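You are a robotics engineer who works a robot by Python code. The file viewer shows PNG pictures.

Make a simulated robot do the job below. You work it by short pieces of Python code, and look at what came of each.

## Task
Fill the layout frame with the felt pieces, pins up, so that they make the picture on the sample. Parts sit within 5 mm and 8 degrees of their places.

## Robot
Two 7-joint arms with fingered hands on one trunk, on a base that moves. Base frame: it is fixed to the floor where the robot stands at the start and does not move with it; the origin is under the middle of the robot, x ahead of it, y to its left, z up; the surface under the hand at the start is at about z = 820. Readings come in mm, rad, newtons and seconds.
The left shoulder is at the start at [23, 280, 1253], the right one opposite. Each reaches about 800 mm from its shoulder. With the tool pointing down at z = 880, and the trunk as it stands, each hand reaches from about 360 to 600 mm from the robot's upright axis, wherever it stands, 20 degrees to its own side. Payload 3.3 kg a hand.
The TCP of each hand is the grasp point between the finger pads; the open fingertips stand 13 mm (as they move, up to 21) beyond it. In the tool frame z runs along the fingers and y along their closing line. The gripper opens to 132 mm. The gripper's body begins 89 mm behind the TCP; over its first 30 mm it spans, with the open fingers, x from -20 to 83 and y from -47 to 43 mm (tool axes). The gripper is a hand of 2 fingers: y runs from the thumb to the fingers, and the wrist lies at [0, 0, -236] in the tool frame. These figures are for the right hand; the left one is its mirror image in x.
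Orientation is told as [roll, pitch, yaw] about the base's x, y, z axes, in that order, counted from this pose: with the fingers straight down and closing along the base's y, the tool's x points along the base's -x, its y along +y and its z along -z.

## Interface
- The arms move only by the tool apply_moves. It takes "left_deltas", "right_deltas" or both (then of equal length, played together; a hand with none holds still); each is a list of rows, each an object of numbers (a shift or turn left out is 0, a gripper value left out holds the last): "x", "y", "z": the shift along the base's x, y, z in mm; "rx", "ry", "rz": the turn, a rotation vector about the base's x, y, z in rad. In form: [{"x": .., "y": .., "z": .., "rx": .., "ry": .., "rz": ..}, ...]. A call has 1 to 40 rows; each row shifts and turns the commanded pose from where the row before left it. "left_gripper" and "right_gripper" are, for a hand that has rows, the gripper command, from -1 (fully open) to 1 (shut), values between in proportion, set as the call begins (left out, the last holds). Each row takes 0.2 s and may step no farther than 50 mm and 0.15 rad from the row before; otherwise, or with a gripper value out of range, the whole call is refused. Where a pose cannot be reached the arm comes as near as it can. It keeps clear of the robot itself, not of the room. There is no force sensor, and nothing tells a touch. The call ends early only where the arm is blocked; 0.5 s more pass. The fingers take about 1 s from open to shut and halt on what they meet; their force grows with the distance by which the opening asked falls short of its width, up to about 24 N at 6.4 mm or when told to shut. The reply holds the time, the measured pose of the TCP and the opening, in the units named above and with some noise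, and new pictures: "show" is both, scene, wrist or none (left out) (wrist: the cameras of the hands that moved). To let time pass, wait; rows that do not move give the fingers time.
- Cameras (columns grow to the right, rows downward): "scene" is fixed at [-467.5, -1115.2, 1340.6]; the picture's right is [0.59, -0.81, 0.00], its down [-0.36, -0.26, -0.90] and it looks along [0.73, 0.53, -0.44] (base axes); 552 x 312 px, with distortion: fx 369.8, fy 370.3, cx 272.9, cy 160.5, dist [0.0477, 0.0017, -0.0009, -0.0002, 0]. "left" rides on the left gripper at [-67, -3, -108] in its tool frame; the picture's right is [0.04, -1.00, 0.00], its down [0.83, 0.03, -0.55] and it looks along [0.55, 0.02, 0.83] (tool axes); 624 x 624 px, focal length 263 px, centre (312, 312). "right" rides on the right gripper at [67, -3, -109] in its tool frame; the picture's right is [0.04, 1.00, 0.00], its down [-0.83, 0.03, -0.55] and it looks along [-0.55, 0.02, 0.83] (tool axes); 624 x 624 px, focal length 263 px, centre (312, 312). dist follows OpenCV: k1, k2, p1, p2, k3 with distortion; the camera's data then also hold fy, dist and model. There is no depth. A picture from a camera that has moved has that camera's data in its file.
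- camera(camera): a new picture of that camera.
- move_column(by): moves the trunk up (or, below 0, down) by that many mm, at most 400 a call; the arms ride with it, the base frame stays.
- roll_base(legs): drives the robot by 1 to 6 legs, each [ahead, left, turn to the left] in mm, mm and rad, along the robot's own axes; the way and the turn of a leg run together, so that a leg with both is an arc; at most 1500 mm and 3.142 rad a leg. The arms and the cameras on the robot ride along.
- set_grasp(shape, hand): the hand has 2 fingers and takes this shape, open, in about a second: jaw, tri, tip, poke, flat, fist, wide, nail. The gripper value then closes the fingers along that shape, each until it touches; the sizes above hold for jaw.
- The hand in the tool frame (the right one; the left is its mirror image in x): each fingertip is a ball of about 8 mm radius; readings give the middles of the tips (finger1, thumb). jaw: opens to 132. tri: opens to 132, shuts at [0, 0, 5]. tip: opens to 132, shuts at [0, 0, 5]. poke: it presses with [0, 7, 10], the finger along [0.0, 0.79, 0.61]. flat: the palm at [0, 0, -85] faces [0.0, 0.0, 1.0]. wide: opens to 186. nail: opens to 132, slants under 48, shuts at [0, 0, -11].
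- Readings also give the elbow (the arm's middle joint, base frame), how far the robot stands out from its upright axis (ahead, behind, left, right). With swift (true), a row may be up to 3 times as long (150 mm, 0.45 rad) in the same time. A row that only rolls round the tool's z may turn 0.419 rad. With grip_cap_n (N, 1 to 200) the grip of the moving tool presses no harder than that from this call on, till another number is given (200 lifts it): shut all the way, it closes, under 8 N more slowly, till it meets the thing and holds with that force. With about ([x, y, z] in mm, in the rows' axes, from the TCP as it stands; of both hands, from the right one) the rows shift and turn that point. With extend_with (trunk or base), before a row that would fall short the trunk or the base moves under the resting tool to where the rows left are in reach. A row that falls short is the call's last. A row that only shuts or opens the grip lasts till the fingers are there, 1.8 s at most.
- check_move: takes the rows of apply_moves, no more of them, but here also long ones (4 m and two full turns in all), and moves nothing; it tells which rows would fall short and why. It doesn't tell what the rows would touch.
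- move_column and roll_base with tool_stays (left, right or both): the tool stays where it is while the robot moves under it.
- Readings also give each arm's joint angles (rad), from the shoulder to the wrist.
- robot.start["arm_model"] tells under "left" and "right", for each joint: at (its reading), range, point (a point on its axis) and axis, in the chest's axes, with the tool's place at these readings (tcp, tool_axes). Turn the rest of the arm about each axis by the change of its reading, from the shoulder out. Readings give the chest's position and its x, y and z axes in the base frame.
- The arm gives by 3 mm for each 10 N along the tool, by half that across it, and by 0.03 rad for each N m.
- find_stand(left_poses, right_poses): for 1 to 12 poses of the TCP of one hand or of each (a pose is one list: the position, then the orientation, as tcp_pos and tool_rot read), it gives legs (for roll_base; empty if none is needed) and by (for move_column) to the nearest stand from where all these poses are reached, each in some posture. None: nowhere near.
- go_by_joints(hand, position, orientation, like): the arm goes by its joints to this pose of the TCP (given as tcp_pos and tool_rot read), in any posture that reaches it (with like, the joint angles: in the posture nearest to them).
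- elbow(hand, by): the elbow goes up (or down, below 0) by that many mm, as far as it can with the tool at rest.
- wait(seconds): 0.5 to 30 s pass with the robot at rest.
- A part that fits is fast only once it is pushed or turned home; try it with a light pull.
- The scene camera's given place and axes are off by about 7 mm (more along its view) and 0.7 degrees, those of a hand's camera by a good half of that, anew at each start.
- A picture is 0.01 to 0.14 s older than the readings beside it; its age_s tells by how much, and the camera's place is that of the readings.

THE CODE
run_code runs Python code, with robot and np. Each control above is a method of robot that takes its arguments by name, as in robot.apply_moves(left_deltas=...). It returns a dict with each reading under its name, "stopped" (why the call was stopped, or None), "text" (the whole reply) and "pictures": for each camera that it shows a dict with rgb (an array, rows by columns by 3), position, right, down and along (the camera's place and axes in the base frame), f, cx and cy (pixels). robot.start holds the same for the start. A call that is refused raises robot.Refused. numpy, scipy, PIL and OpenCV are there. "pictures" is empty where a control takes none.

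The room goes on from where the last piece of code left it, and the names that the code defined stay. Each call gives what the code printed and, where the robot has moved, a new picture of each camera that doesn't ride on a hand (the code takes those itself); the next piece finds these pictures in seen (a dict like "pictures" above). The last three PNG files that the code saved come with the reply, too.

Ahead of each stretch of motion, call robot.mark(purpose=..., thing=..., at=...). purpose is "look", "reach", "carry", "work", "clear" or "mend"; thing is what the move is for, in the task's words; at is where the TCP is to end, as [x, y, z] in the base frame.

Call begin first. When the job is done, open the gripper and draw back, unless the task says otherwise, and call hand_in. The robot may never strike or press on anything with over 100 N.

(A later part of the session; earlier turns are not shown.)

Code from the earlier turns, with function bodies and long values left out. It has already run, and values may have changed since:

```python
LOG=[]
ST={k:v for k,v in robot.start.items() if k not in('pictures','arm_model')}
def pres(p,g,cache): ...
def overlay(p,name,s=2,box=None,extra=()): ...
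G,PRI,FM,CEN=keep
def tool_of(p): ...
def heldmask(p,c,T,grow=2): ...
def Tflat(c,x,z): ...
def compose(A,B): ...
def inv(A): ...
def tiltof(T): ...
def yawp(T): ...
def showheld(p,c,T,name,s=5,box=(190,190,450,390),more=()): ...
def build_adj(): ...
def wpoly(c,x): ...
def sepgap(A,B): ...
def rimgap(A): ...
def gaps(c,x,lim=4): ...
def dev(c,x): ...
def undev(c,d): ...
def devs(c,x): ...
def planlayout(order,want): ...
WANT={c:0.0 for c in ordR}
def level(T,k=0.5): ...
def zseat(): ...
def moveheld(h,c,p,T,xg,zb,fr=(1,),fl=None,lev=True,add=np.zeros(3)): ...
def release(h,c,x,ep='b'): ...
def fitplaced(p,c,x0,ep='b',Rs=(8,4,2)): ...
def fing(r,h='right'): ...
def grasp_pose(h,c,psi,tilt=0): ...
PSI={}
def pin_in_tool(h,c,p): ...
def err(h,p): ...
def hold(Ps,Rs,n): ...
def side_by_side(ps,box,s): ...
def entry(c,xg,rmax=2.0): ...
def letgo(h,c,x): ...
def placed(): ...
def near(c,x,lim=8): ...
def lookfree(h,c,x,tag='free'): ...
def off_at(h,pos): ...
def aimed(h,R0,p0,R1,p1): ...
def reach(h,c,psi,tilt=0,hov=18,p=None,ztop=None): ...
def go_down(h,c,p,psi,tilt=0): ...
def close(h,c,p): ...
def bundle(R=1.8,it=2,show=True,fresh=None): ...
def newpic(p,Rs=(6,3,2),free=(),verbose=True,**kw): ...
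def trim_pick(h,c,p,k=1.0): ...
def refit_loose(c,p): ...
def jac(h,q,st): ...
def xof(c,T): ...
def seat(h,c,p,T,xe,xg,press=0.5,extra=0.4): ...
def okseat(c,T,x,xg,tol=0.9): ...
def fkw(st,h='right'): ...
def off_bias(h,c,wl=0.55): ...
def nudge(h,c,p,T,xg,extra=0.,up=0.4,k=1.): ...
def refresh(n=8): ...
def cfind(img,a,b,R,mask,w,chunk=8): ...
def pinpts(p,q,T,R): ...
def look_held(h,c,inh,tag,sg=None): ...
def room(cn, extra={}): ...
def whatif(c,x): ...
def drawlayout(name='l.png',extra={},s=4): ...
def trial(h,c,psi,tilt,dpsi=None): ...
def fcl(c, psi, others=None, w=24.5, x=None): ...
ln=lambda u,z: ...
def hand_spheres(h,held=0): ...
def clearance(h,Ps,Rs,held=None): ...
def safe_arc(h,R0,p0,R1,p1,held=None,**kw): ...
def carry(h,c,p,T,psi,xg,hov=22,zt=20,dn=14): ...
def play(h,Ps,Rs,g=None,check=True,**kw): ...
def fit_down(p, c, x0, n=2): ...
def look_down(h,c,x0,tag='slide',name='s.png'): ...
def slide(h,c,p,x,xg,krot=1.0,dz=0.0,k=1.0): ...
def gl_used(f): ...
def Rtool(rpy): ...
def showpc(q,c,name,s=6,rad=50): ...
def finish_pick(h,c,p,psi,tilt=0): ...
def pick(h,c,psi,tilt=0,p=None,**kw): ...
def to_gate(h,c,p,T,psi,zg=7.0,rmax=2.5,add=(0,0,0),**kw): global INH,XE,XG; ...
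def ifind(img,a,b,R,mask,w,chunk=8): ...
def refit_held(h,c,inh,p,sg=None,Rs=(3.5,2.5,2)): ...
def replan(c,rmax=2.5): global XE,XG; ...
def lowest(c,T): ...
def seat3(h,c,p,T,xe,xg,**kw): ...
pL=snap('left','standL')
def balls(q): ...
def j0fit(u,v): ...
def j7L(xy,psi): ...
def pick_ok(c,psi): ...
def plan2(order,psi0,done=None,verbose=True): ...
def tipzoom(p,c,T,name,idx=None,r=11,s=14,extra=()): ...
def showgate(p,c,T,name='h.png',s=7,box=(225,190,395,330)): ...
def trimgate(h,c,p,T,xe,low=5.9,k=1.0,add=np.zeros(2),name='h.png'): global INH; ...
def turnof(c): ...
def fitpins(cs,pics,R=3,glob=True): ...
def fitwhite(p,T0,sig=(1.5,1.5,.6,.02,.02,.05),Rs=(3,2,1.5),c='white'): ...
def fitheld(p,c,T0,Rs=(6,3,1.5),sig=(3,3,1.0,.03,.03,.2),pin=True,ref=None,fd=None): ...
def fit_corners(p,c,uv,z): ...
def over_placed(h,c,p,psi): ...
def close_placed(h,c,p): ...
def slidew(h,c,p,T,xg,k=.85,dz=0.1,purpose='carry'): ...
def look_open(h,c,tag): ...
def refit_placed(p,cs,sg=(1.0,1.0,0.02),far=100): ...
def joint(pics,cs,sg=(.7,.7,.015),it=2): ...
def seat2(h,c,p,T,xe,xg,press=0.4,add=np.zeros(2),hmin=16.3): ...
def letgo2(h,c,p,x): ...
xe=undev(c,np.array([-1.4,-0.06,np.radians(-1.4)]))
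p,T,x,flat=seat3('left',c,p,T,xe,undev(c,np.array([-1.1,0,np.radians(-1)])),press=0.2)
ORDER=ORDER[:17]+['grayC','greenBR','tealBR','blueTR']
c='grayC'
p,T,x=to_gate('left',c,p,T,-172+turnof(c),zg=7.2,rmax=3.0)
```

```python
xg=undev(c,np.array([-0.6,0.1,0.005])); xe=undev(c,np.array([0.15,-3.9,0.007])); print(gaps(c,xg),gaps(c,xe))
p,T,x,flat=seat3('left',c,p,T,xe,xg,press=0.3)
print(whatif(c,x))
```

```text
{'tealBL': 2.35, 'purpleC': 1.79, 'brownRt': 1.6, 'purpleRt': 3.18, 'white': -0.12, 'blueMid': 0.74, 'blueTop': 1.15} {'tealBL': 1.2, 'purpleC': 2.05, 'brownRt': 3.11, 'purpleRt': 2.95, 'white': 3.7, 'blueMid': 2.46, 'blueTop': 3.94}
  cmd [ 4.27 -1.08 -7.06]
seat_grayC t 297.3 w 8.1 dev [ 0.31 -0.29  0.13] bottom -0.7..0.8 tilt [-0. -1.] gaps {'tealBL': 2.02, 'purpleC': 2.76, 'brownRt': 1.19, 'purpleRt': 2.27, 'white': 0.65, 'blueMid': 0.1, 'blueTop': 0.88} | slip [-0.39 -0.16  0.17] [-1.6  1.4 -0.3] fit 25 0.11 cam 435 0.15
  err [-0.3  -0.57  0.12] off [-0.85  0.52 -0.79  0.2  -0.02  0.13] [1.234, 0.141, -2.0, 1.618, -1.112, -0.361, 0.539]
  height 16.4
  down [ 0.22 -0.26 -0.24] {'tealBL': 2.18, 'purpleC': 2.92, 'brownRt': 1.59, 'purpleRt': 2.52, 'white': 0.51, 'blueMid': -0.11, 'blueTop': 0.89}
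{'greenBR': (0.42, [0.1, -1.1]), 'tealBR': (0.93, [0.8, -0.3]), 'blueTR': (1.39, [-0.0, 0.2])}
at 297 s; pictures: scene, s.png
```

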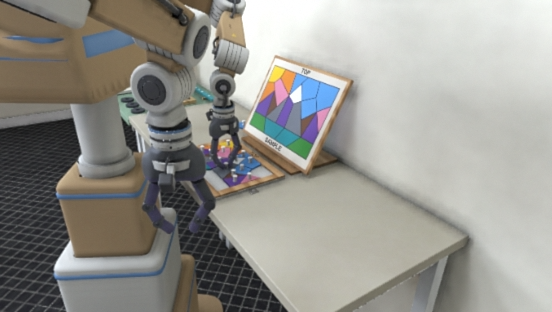

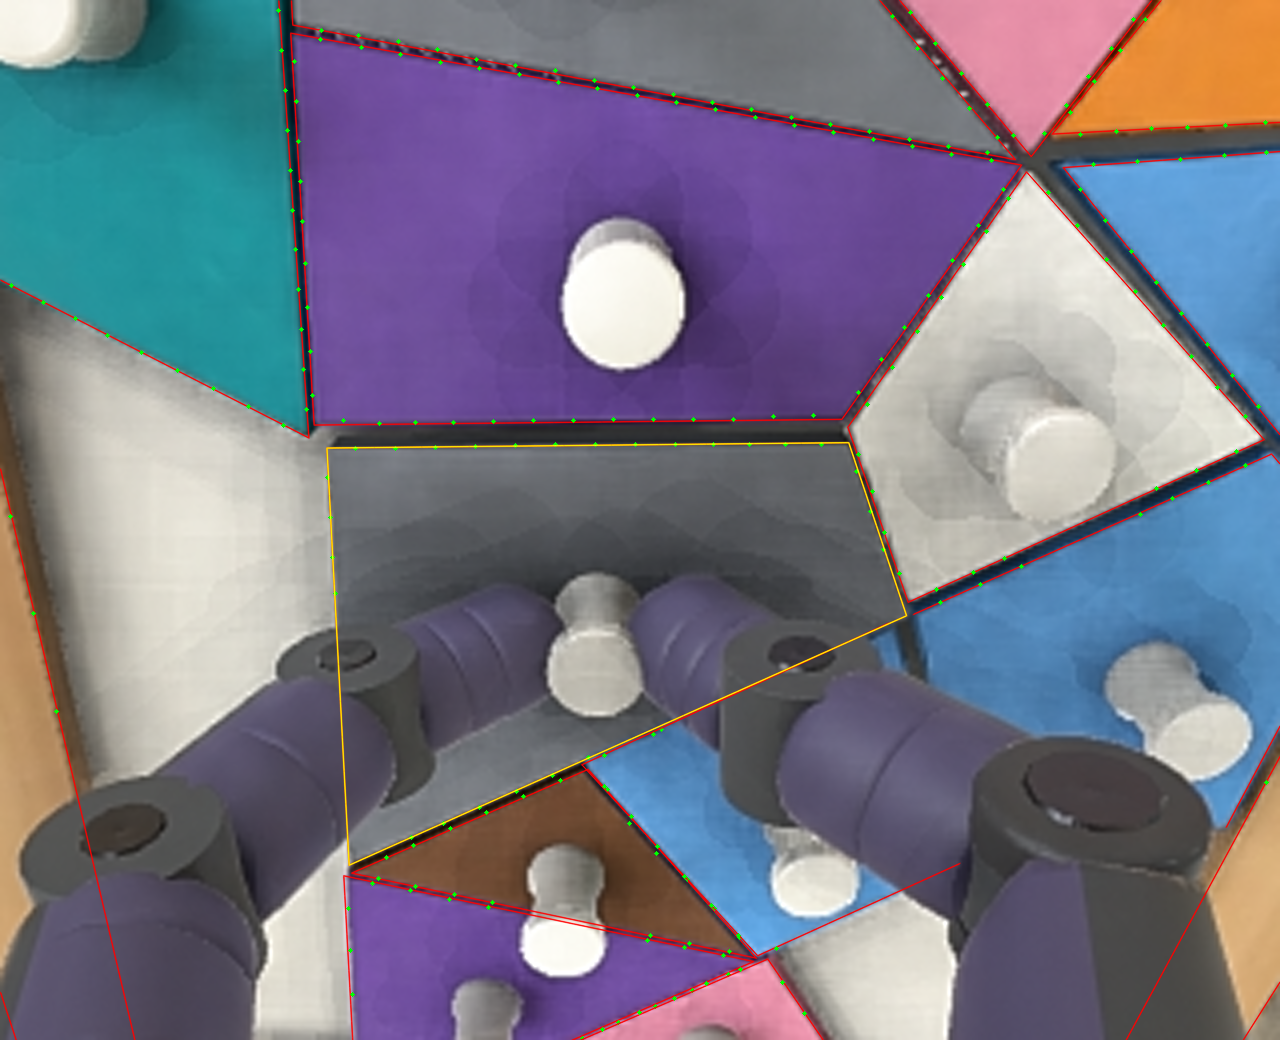

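```python
p,x=letgo2('left',c,p,x)
c='greenBR'; print([(ps,fcl(c,ps)) for ps in (-90,-80,-70,-60,-50)],turnof(c)); print(trial('left',c,-97,0)[::2])
p,T=pick('left',c,-97,p=p)
```

```text
t 298.4 w 21.9 [[-0.5, 18.6, 5.3], [-0.3, -20.3, 5.4]]
  moved {'grayC': [0.04, -0.57, -0.15]}
free t 298.4 w 21.9 dev [-0.6  -0.23  0.45] [ 0.04 -0.57 -0.15] gaps {'tealBL': 1.81, 'purpleC': 2.64, 'brownRt': 1.83, 'purpleRt': 2.59, 'white': 0.71, 'blueMid': 0.29, 'blueTop': 1.07} fit 38 0.26 cam 494 0.15
[(-90, 5.0), (-80, 9.0), (-70, 13.8), (-60, 16.8), (-50, 19.5)] 25.966134317097477
([[262.0, 33.0], [189.0, 335.0]], 'every row is in reach\nleft fingertips at the last pose, as now bent (base frame): [[144.0, -495.0, 845.0], [183.0, -496.0, 845.0]]')
  path rows 19 bow mid 0 clear easel/wall [60. 34.]
pre t 303.3 pin moved [ 1.61 -1.01] {'greenBR': ([-0.3, 1.8], 22, 0.34)} cam 59 0.03
  err [2.32 1.08 1.6 ] off [ 1.93  2.28  0.64  0.24 -0.04  0.27] [1.089, 1.14, -2.168, 0.644, -0.639, 0.592, -1.302]
down t 304.6 pin off the grip point [-1.71 -2.19 -0.22]
  err [-2.61 -0.02 -0.32] off [-0.68  2.26  0.32  0.12  0.06  0.26] [0.991, 1.08, -2.15, 0.562, -0.567, 0.632, -1.251]
  cmd [2.73 0.49 0.22]
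trim t 305.4 pin off the grip point [ 0.72  0.45 -0.6 ]
  err [-0.19 -0.25 -0.59] off [-0.88  2.   -0.27  0.12  0.05  0.2 ] [0.97, 1.054, -2.166, 0.503, -0.548, 0.677, -1.239]
  t 306.8 w 5.0 [[0.2, 11.0, 5.5], [0.2, -11.0, 5.4]]
grip: shift [ 1.45 -1.04  1.41] [-0.6 -1.2  0.8] in hand [ 0.87 -1.8  15.  ] [(0, 12), (1, 7), (2, 3), (3, 13)] 0.08
at 307 s; pictures: scene, s.png, g.png
```

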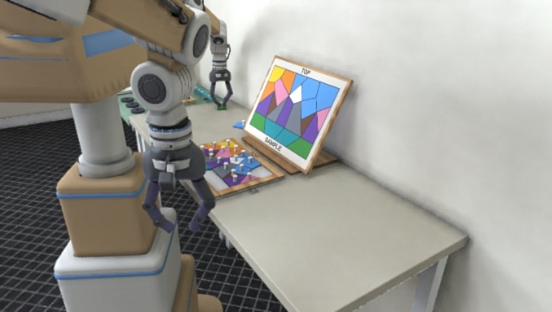

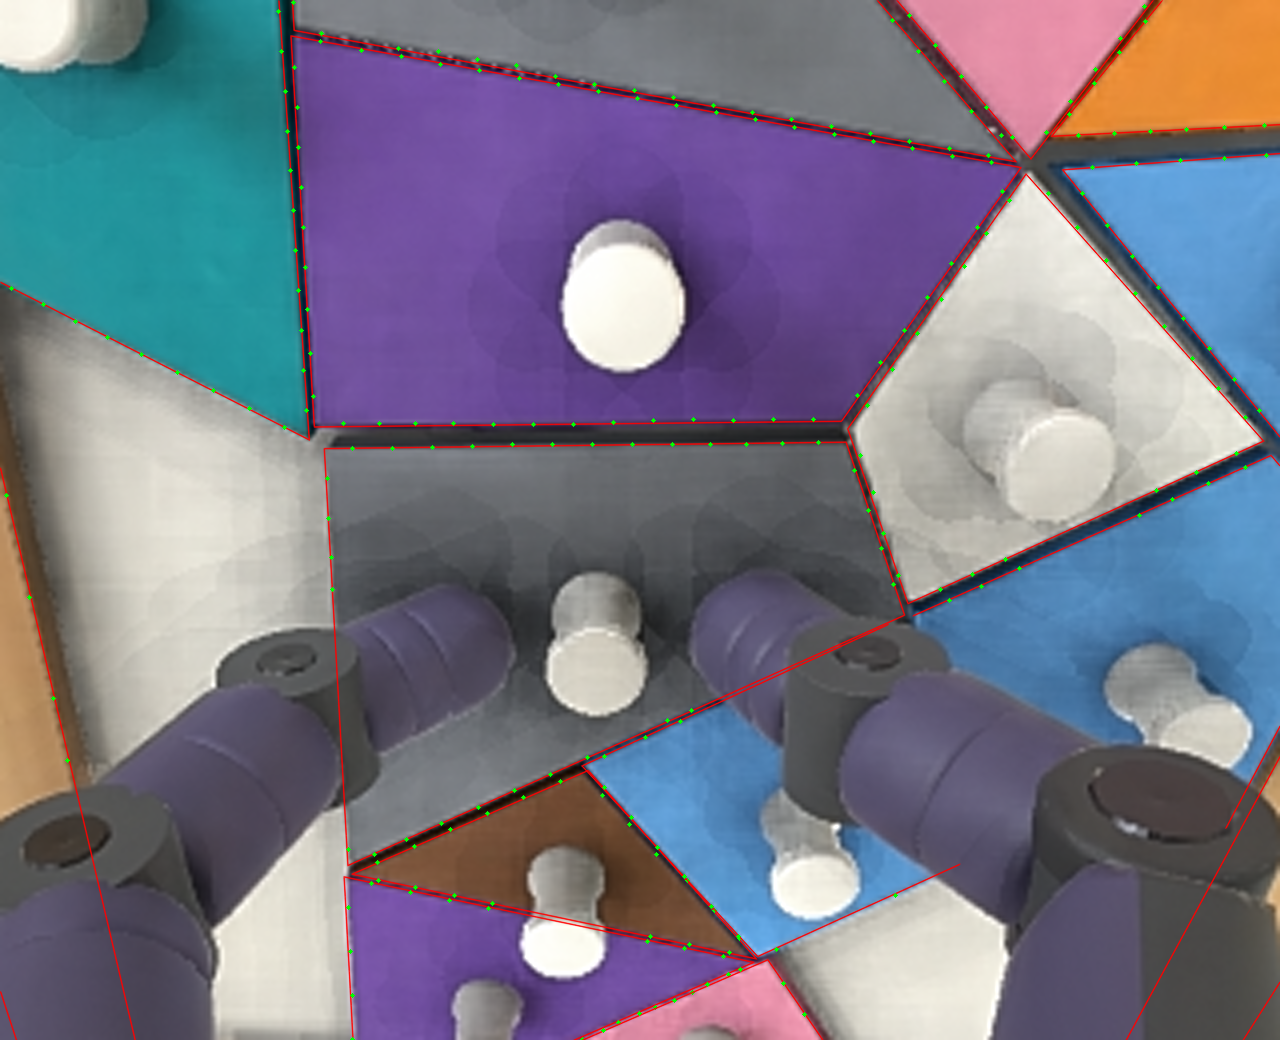

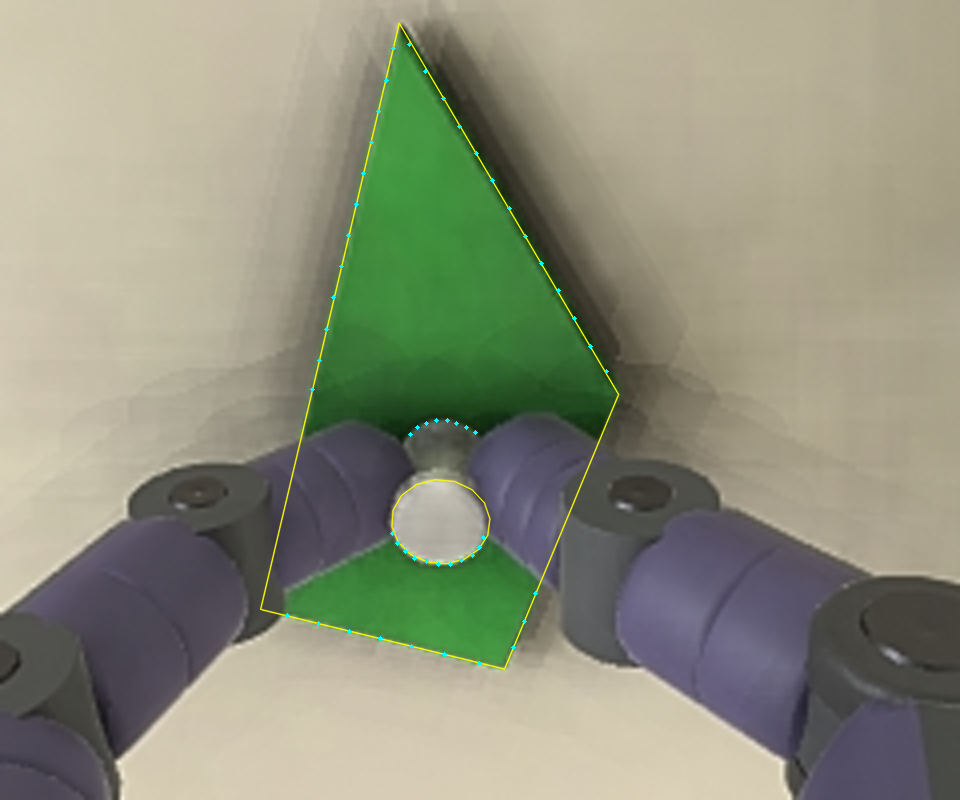

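```python
D,mg=planlayout(ORDER,WANT); XG=undev(c,D[c]); print(devs(c,XG),gaps(c,XG),mg)
XE=undev(c,D[c]+[-1.2,0.25,0]); print(gaps(c,XE))
INH=carry('left',c,p,T,-97+turnof(c),XE); p,T,x=look_held('left',c,INH,'hover'); INH=compose(inv(tool_of(p)),T)
assert np.abs(wpoly(c,x)-wpoly(c,XE)).max()<7
joint([p],['purpleRt','brownRt','grayC','pinkRt','tealBL'],it=1)
showgate(p,c,T,'h.png',5,(190,130,430,390))
```

```text
[ 0.17 -1.14 -0.2 ] {'rim': 0.42, 'grayC': 2.14, 'brownRt': 2.07, 'purpleRt': 0.61} {'greenBR': np.float64(0.42), 'tealBR': np.float64(0.89), 'blueTR': np.float64(1.39)}
{'rim': 0.67, 'grayC': 1.23, 'brownRt': 1.82, 'purpleRt': 0.37}
  path rows 21 bow mid 0 clear easel/wall [63. 32.]
hover_greenBR t 312.0 w 4.3 dev [-0.1  -0.59 -0.02] bottom 20.4..21.6 tilt [ 0.4 -1.1] gaps {'rim': 1.08, 'grayC': 1.56, 'brownRt': 1.56, 'purpleRt': -0.05} | slip [ 0.17 -0.7  -0.46] [0.8 0.2 0. ] fit 34 0.19 cam 217 0.25
  err [-0.19 -0.17 -0.45] off [-0.27  0.74 -1.24 -0.29  0.19  0.17] [1.239, -0.117, -1.944, 1.497, -1.208, -0.312, 0.885]
fit [(176, 281, 0.15)]
{'purpleRt': [1.22, -0.61, -0.23], 'brownRt': [1.24, -1.23, 0.04], 'grayC': [0.06, -0.69, -0.12], 'pinkRt': [0.17, -0.71, -0.24], 'tealBL': [0.58, -1.28, 0.07]}
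at 312 s; pictures: scene, h.png
```

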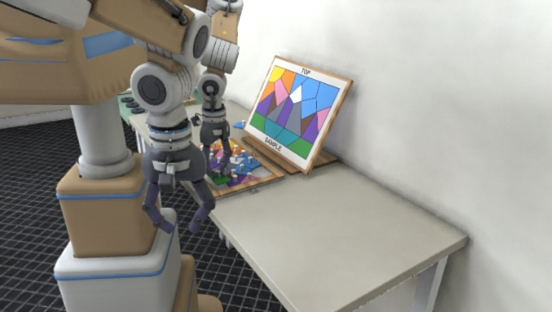

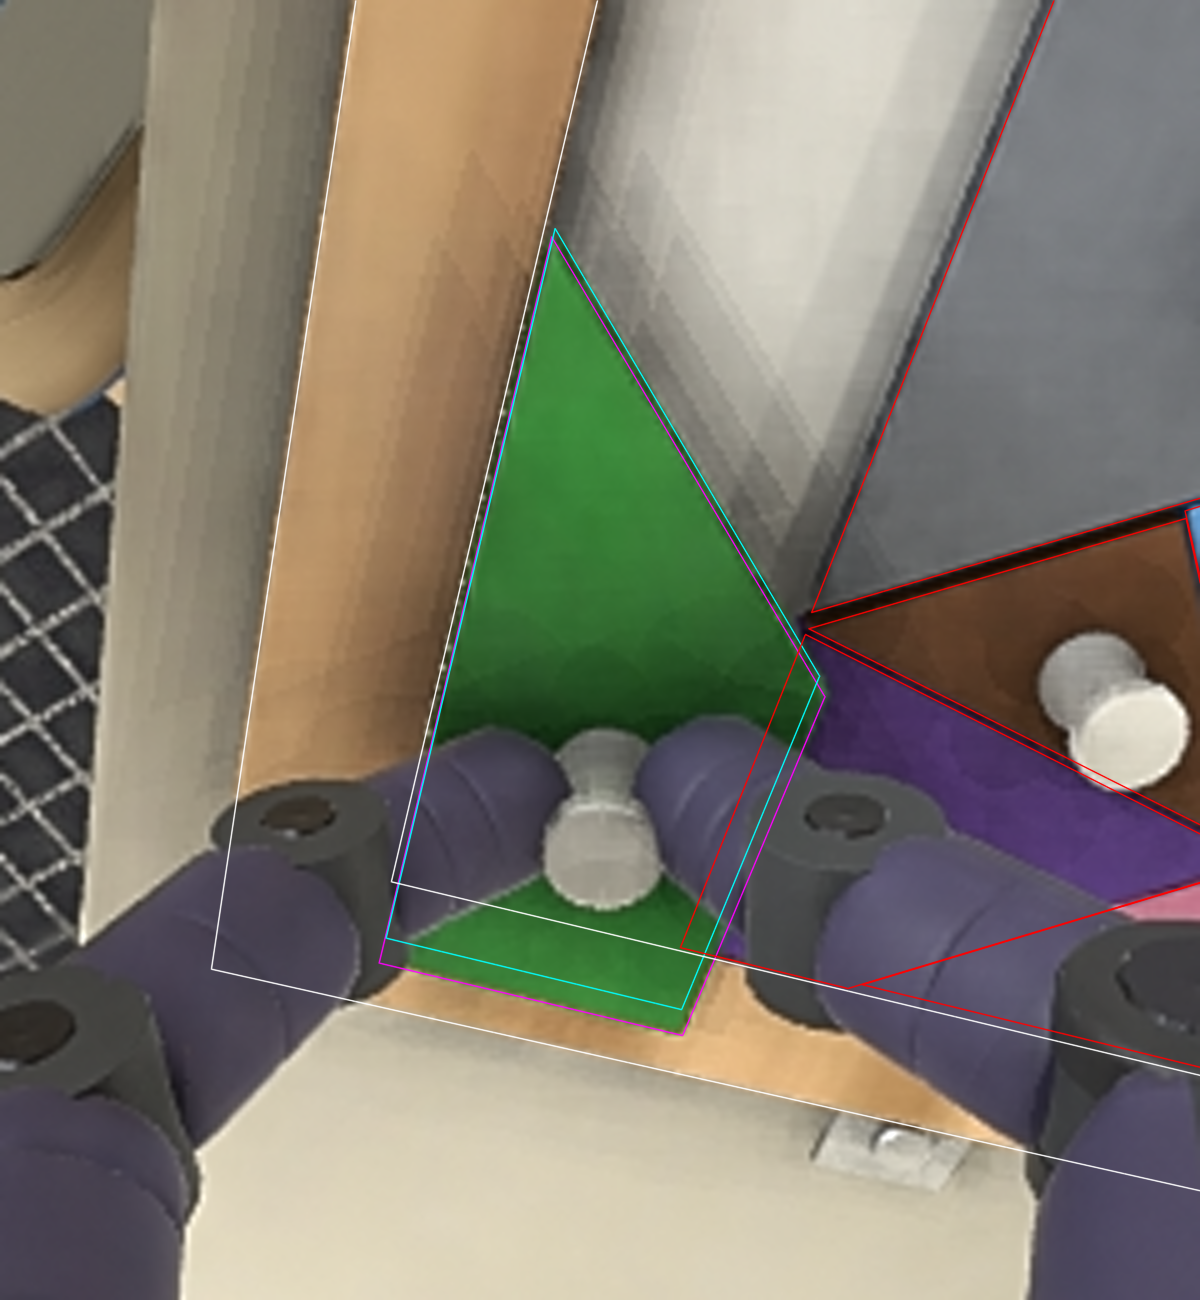

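```python
qs=[[q for q in LOG if q['tag']==t][-1] for t in ('free_grayC','seat_grayC')]
for q in qs: q['where']['grayC']='b'
qs[1]['where']['grayC']=None
joint(qs+[p],['purpleRt','brownRt','pinkRt','tealBL','blueMid','purpleC','grayLf'],sg=(1.5,1.5,.02),it=2)
q=qs[0]; r_=pres(q,G,{}); idx=q['pk'][1]
print([(o[0][1],o[1],len(o[3]),round(float(np.median(r_[idx==n])),2)) for n,o in enumerate(q['obs']) if o[0][0]=='rim' or o[0][1:2]==('purpleRt',)])
print(room(c)); overlay(q,'f.png',6,(140,310,340,440))
```

```text
fit [(171, 496, 0.14), (170, 458, 0.14), (176, 274, 0.16)]
{'purpleRt': [1.28, -1.07, -0.18], 'brownRt': [1.24, -1.26, 0.03], 'pinkRt': [-0.11, -0.76, -0.24], 'tealBL': [0.43, -1.33, 0.13], 'blueMid': [1.1, -2.43, -0.19], 'purpleC': [-1.47, -1.48, -0.26], 'grayLf': [-0.91, -1.02, -0.3]}
[('in', 0, 14, 0.48), ('out', 0, 14, 0.13), ('in', 1, 7, 0.1), ('out', 1, 9, -0.1), ('in', 2, 9, 0.17), ('out', 2, 10, 0.07), ('purpleRt', 0, 4, 0.12), ('purpleRt', 1, 2, 0.5), ('purpleRt', 2, 6, 0.12), ('purpleRt', 3, 7, -0.02)]
(array([-0.  , -0.87, -0.  ]), {'rim': 0.81, 'grayC': 1.72, 'brownRt': 1.55, 'purpleRt': 0.81})
at 312 s; pictures: f.png
```

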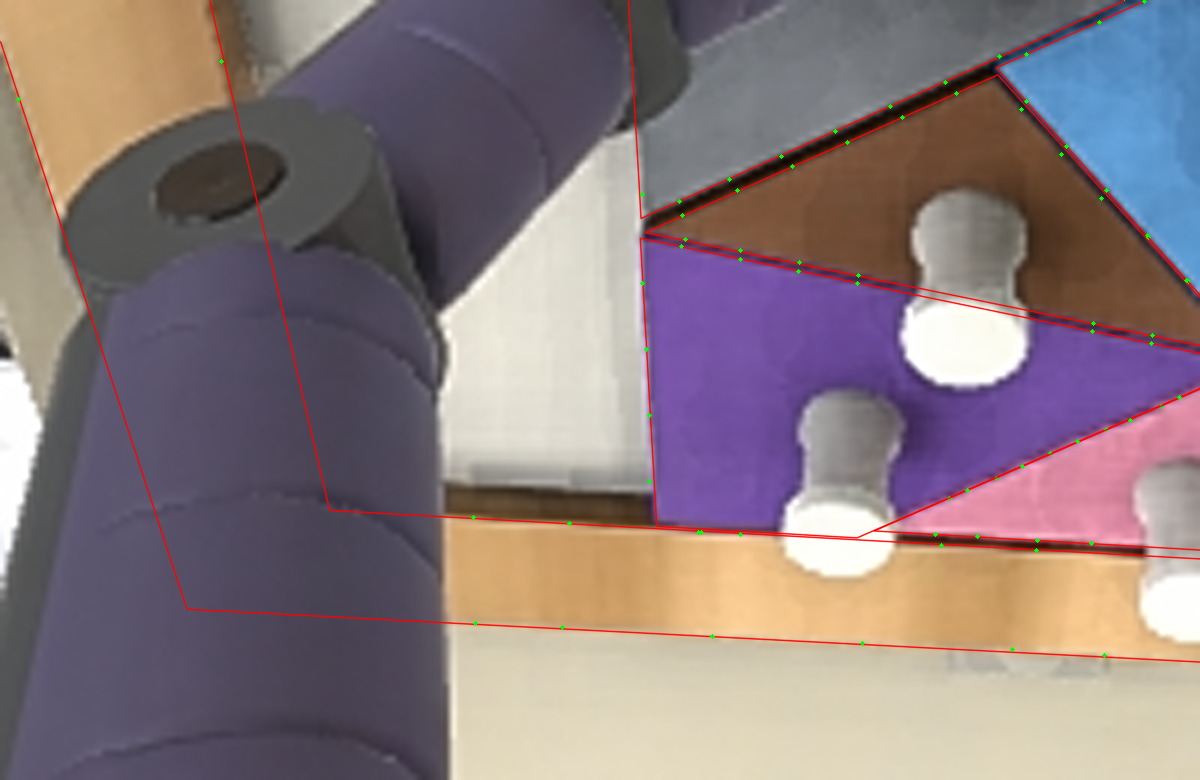

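```python
XG=undev(c,np.array([0.2,-0.85,0.])); XE=undev(c,np.array([-0.5,-0.87,0.])); print(gaps(c,XE))
p,T,x=refit_held('left',c,INH,p)
moveheld('left',c,p,T,XE,7.2,(.35,.7,.92,1),(.6,1,1,1),lev=False); p,T,x=look_held('left',c,INH,'gate'); INH=compose(inv(tool_of(p)),T)
showgate(p,c,T,'h.png',5,(190,130,430,390))
```

```text
{'rim': 0.81, 'grayC': 1.35, 'brownRt': 1.55, 'purpleRt': 0.82}
hover_greenBR t 312.0 w 4.3 dev [ 0.17 -0.55  0.05] bottom 20.0..21.2 tilt [ 0.4 -1. ] gaps {'rim': 1.08, 'grayC': 1.64, 'brownRt': 1.25, 'purpleRt': 0.46} | slip [-0.02 -0.22 -0.34] [-0.   0.1  0.1] fit 34 0.21 cam 274 0.16
  cmd [ -0.05   0.74 -13.52] [-0.   -0.   -0.05]
gate_greenBR t 313.1 w 4.3 dev [ 0.04 -1.   -0.32] bottom 7.1..8.3 tilt [ 0.7 -0.5] gaps {'rim': 0.5, 'grayC': 1.87, 'brownRt': 1.6, 'purpleRt': 1.01} | slip [-0.1   0.01 -0.11] [ 0.2  0.6 -0.3] fit 35 0.13 cam 258 0.17
  err [-0.25 -0.72  0.22] off [-0.56 -0.02 -1.05 -0.23  0.16  0.19] [1.211, -0.124, -1.967, 1.45, -1.176, -0.319, 0.848]
at 313 s; pictures: scene, h.png
```

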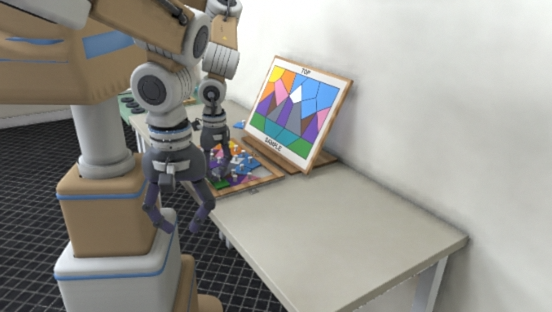

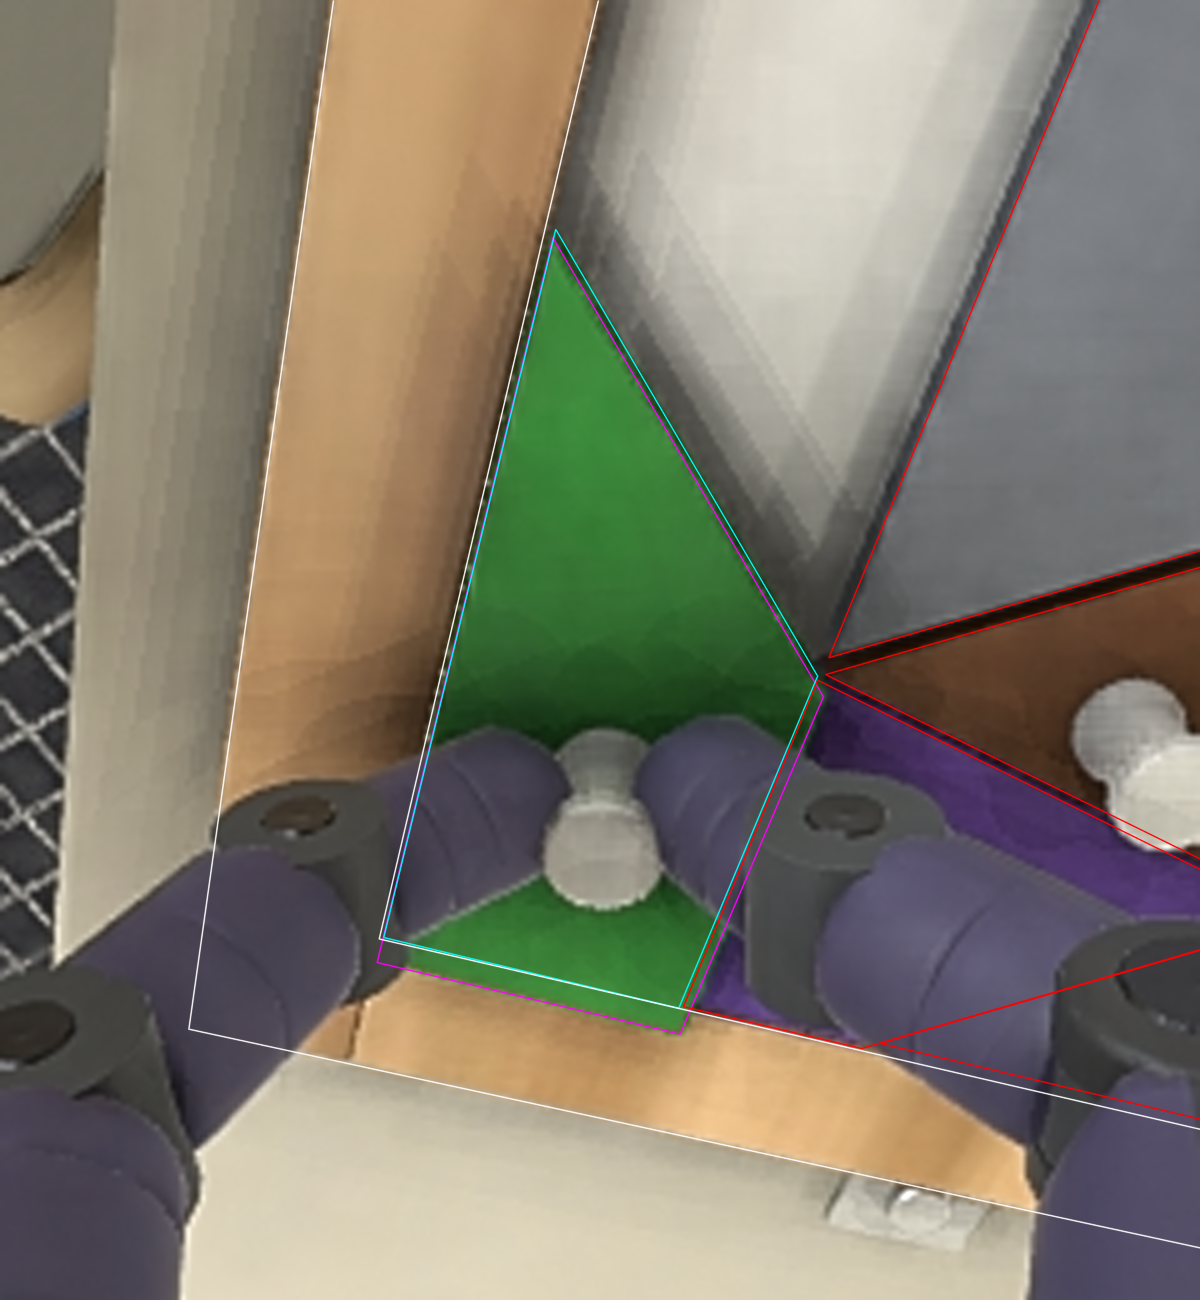

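```python
xe=undev(c,np.array([-0.15,-0.88,np.radians(-.2)]))
p,T,x,flat=seat3('left',c,p,T,xe,xe,press=0.2)
showgate(p,c,T,'s.png',5,(190,130,430,390))
```

```text
cmd [ 0.18  0.13 -6.93]
seat_greenBR t 314.0 w 4.3 dev [-0.9  -1.46 -0.13] bottom -0.5..0.1 tilt [-0.4 -0.3] gaps {'rim': 0.14, 'grayC': 1.73, 'brownRt': 2.11, 'purpleRt': 1.48} | slip [ 0.04 -0.67 -0.58] [-0.9  0.1  0.4] fit 35 0.11 cam 213 0.24
  err [-0.27  1.63 -0.31] off [-0.83  1.6  -1.36 -0.34  0.3  -0.09] [1.194, -0.126, -1.979, 1.431, -1.159, -0.328, 0.831]
  height 16.0
  down [-0.78 -1.21 -0.03] {'rim': 0.45, 'grayC': 1.57, 'brownRt': 2.12, 'purpleRt': 1.17}
at 314 s; pictures: scene, s.png
```

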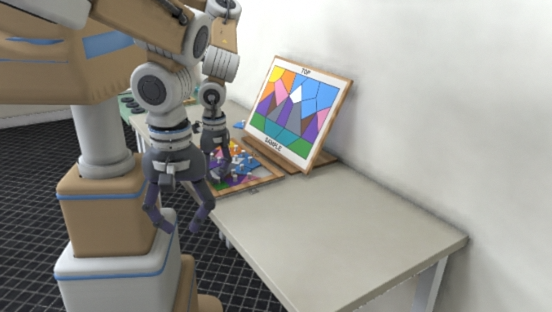

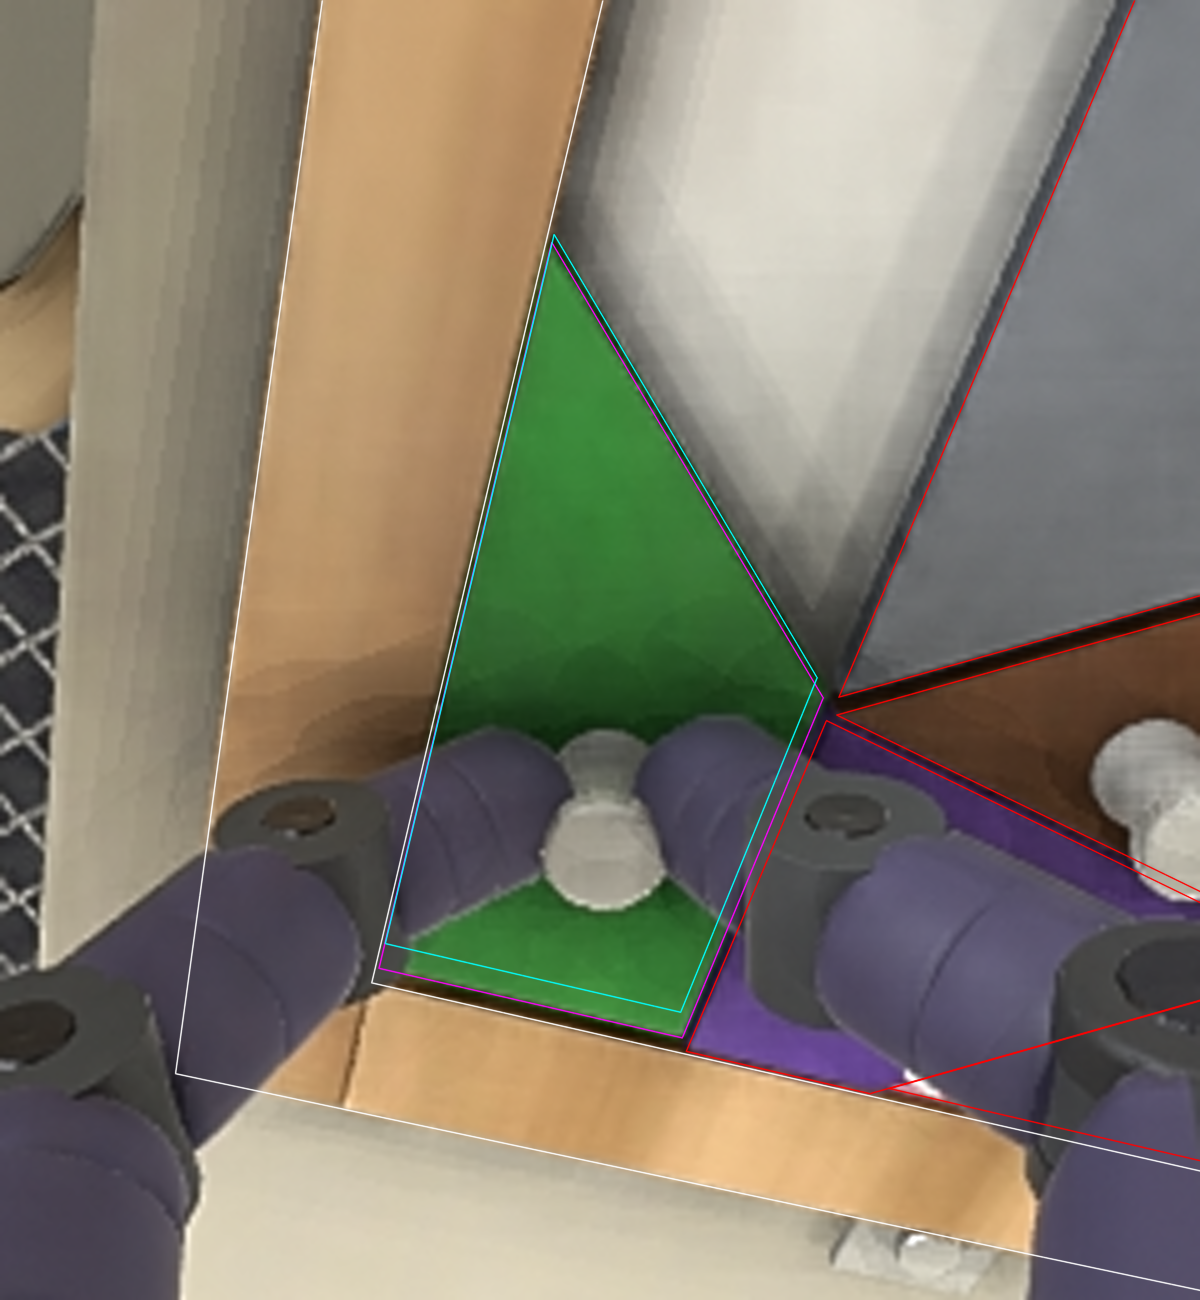

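```python
print(room('tealBR',{c:x}))
p,T,x=slidew('left',c,p,T,undev(c,np.array([1.0,-1.1,0.])),k=1.05,dz=0.5)
print(room('tealBR',{c:x}),tool_of(p)[1][2]-zseat())
p,x=letgo2('left',c,p,x); print(room('tealBR')); print(plan2(ORDER[19:],PSI['left']))
```

```text
(array([ 0.41, -0.39,  0.08]), {'rim': 1.23, 'tealBL': 0.69, 'purpleC': 2.83, 'grayC': 0.69, 'brownRt': 2.14, 'purpleRt': 2.53})
  slide [-0.57 -1.78  0.5 ] 0.03
slide_greenBR t 314.7 w 4.3 dev [ 1.21 -0.74 -0.06] bottom 0.9..1.2 tilt [-0.2 -0.1] gaps {'rim': 0.41, 'grayC': 2.64, 'brownRt': 1.64, 'purpleRt': 0.71} | slip [-0.1   0.22 -0.04] [-0.2 -0.1 -0. ] fit 35 0.1 cam 244 0.1
  err [ 0.39 -0.47  0.56] off [-0.31  0.64 -1.11 -0.23  0.19  0.04] [1.197, -0.131, -1.976, 1.422, -1.161, -0.323, 0.827]
(array([ 0.91, -0.57, -0.17]), {'rim': 1.07, 'tealBL': 1.07, 'purpleC': 3.39, 'grayC': 1.07, 'brownRt': 1.87, 'purpleRt': 1.89}) 16.73872303732253
  t 315.8 w 23.5 [[-0.4, 20.0, 4.9], [0.1, -20.7, 5.2]]
  moved {'greenBR': [1.32, -0.65, 0.19], 'purpleRt': [0.51, -0.79, -0.36]}
free t 315.8 w 23.5 dev [ 0.85 -0.97  0.43] [ 1.32 -0.65  0.19] gaps {'rim': 0.26, 'grayC': 2.61, 'brownRt': 1.71, 'purpleRt': 0.68} fit 36 0.16 cam 272 0.11
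(array([ 0.96, -0.58, -0.11]), {'rim': 1.07, 'tealBL': 1.07, 'greenBR': 1.3, 'purpleC': 3.39, 'grayC': 1.07, 'brownRt': 1.81, 'purpleRt': 1.13})
(np.float64(100.79553427638169), [('tealBR', -80, 0, -97, 12.0, 0.5), ('blueTR', -120, 0, 28, 12.2, 2.4)])
at 316 s; pictures: scene, s.png
```

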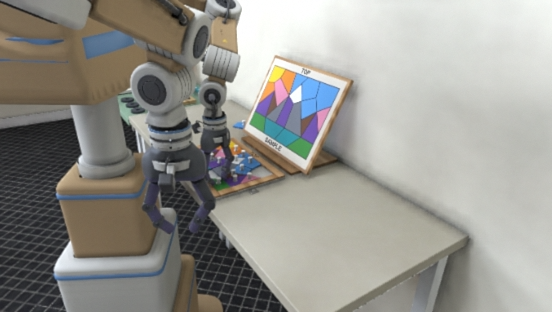

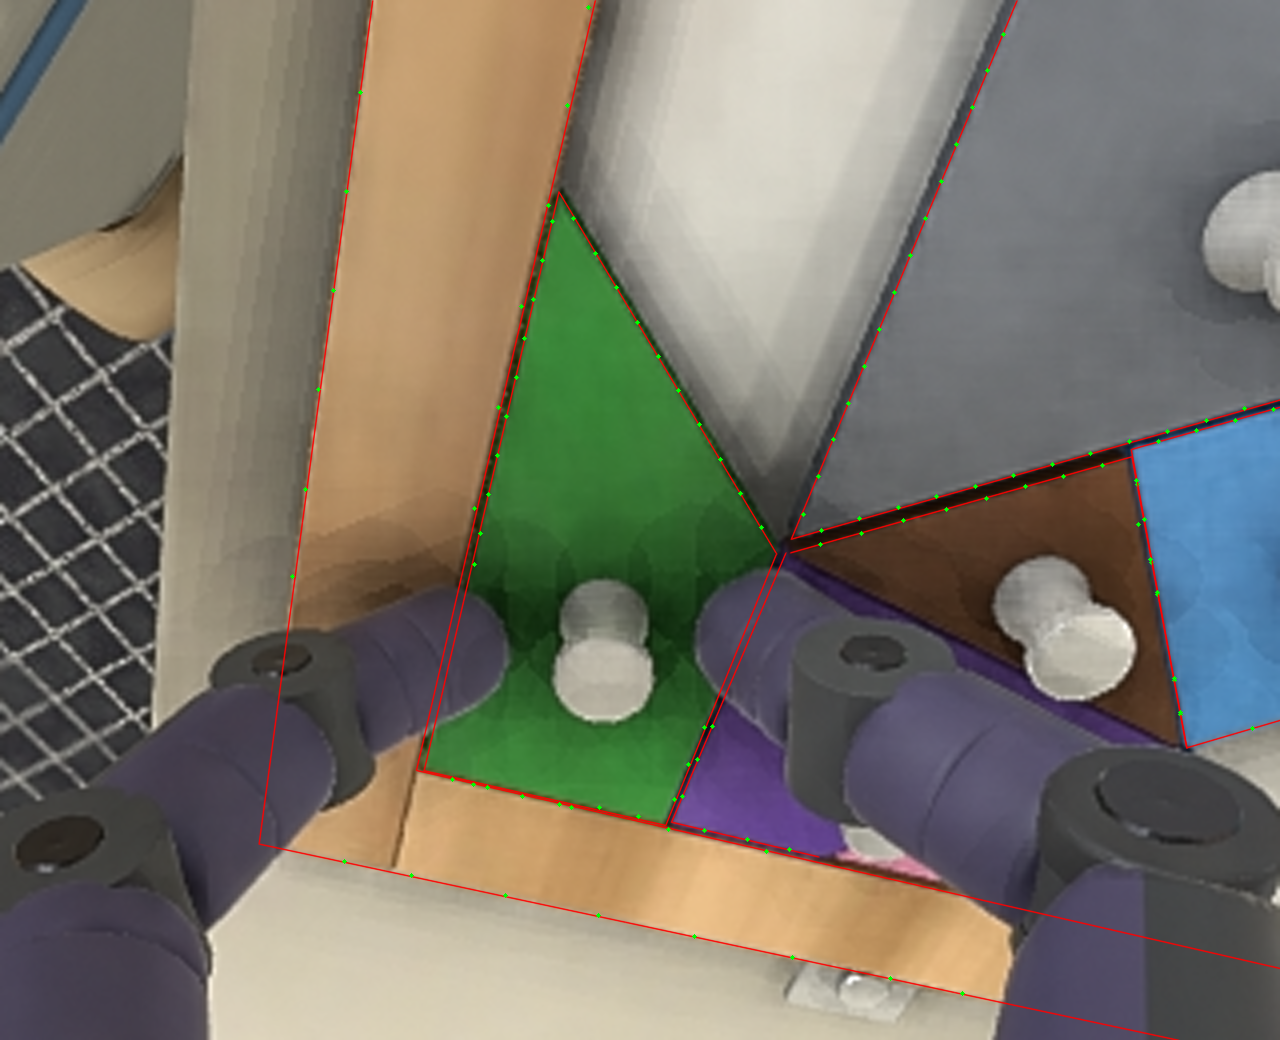

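```python
c='tealBR'
p,T=pick('left',c,-85,p=p)
assert ST['left_width']>3.5 and np.abs(tiltof(T)).max()<5 and abs(compose(inv(tool_of(p)),T)[1][0]-.3)<1.6
p,T,x=to_gate('left',c,p,T,-85+turnof(c),zg=7.3)
showgate(p,c,T,'h.png',5,(190,130,430,390))
```

```text
path rows 18 bow mid 0 clear easel/wall [190. 327.]
pre t 320.5 pin moved [-0.7 -0.6] {'tealBR': ([-2.0, -1.1], 22, 0.22)} cam 47 0.07
  err [-0.7  -1.58  0.3 ] off [-1.03  0.92 -0.42 -0.15 -0.18  0.06] [0.815, 1.73, -2.33, 2.03, -0.052, -0.349, -1.063]
down t 321.7 pin off the grip point [0.6  0.13 0.56]
  err [0.76 0.68 0.46] off [-0.27  1.6   0.05 -0.24 -0.11  0.04] [0.792, 1.646, -2.377, 1.965, 0.026, -0.342, -1.035]
  t 322.8 w 7.9 [[-0.7, 11.2, 5.3], [0.6, -11.5, 6.0]]
grip: shift [ 1.4  -0.46  1.69] [ 0.5 -0.5  0.4] in hand [ 0.89 -1.26 16.01] [(0, 7), (1, 7), (2, 4), (3, 10)] 0.1
aim [ 1.21 -0.54 -0.05] {'rim': 1.13, 'tealBL': 1.32, 'greenBR': 1.18, 'purpleC': 3.6, 'grayC': 0.98, 'brownRt': 1.58, 'purpleRt': 1.03} entry [ 0.98 -0.63 -0.05] 1.04
  path rows 16 bow mid 0 clear easel/wall [196. 330.]
hover_tealBR t 327.1 w 5.0 dev [ 1.42 -2.08  1.78] bottom 22.1..23.5 tilt [ 0.4 -1.5] gaps {'rim': -1.68, 'tealBL': 2.09, 'greenBR': 0.02, 'grayC': 1.1, 'brownRt': 1.95, 'purpleRt': 1.14} | slip [-0.76  0.48  0.04] [ 0.3 -0.7  1.7] fit 28 0.18 cam 341 0.24
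  err [-0.88 -0.31  0.69] off [-1.18  0.34 -0.19 -0.24 -0.16  0.19] [1.237, 0.042, -1.998, 1.782, -1.203, -0.436, 0.466]
  cmd [  1.62  -0.11 -15.44] [ 0.    0.   -1.83]
gate_tealBR t 328.2 w 5.0 dev [-1.18  0.44  0.39] bottom 6.4..7.8 tilt [ 0.3 -1.5] gaps {'rim': 1.83, 'tealBL': -1.16, 'greenBR': 3.8, 'purpleC': 0.97, 'grayC': -0.35, 'brownRt': 2.93, 'purpleRt': 3.51} | slip [-0.04  0.03  0.16] [-0.2  0.2  0.3] fit 27 0.17 cam 288 0.24
  err [ 1.71  1.57 -0.37] off [ 0.54  1.91 -0.57 -0.13 -0.43  0.33] [1.208, 0.044, -2.026, 1.728, -1.159, -0.447, 0.377]
  moved {'grayLf': [-1.15, -0.91, -0.62], 'purpleC': [-1.44, -1.58, -0.27], 'pinkLf': [-0.0, -1.97, -0.08]}
at 328 s; pictures: scene, g.png, h.png
```

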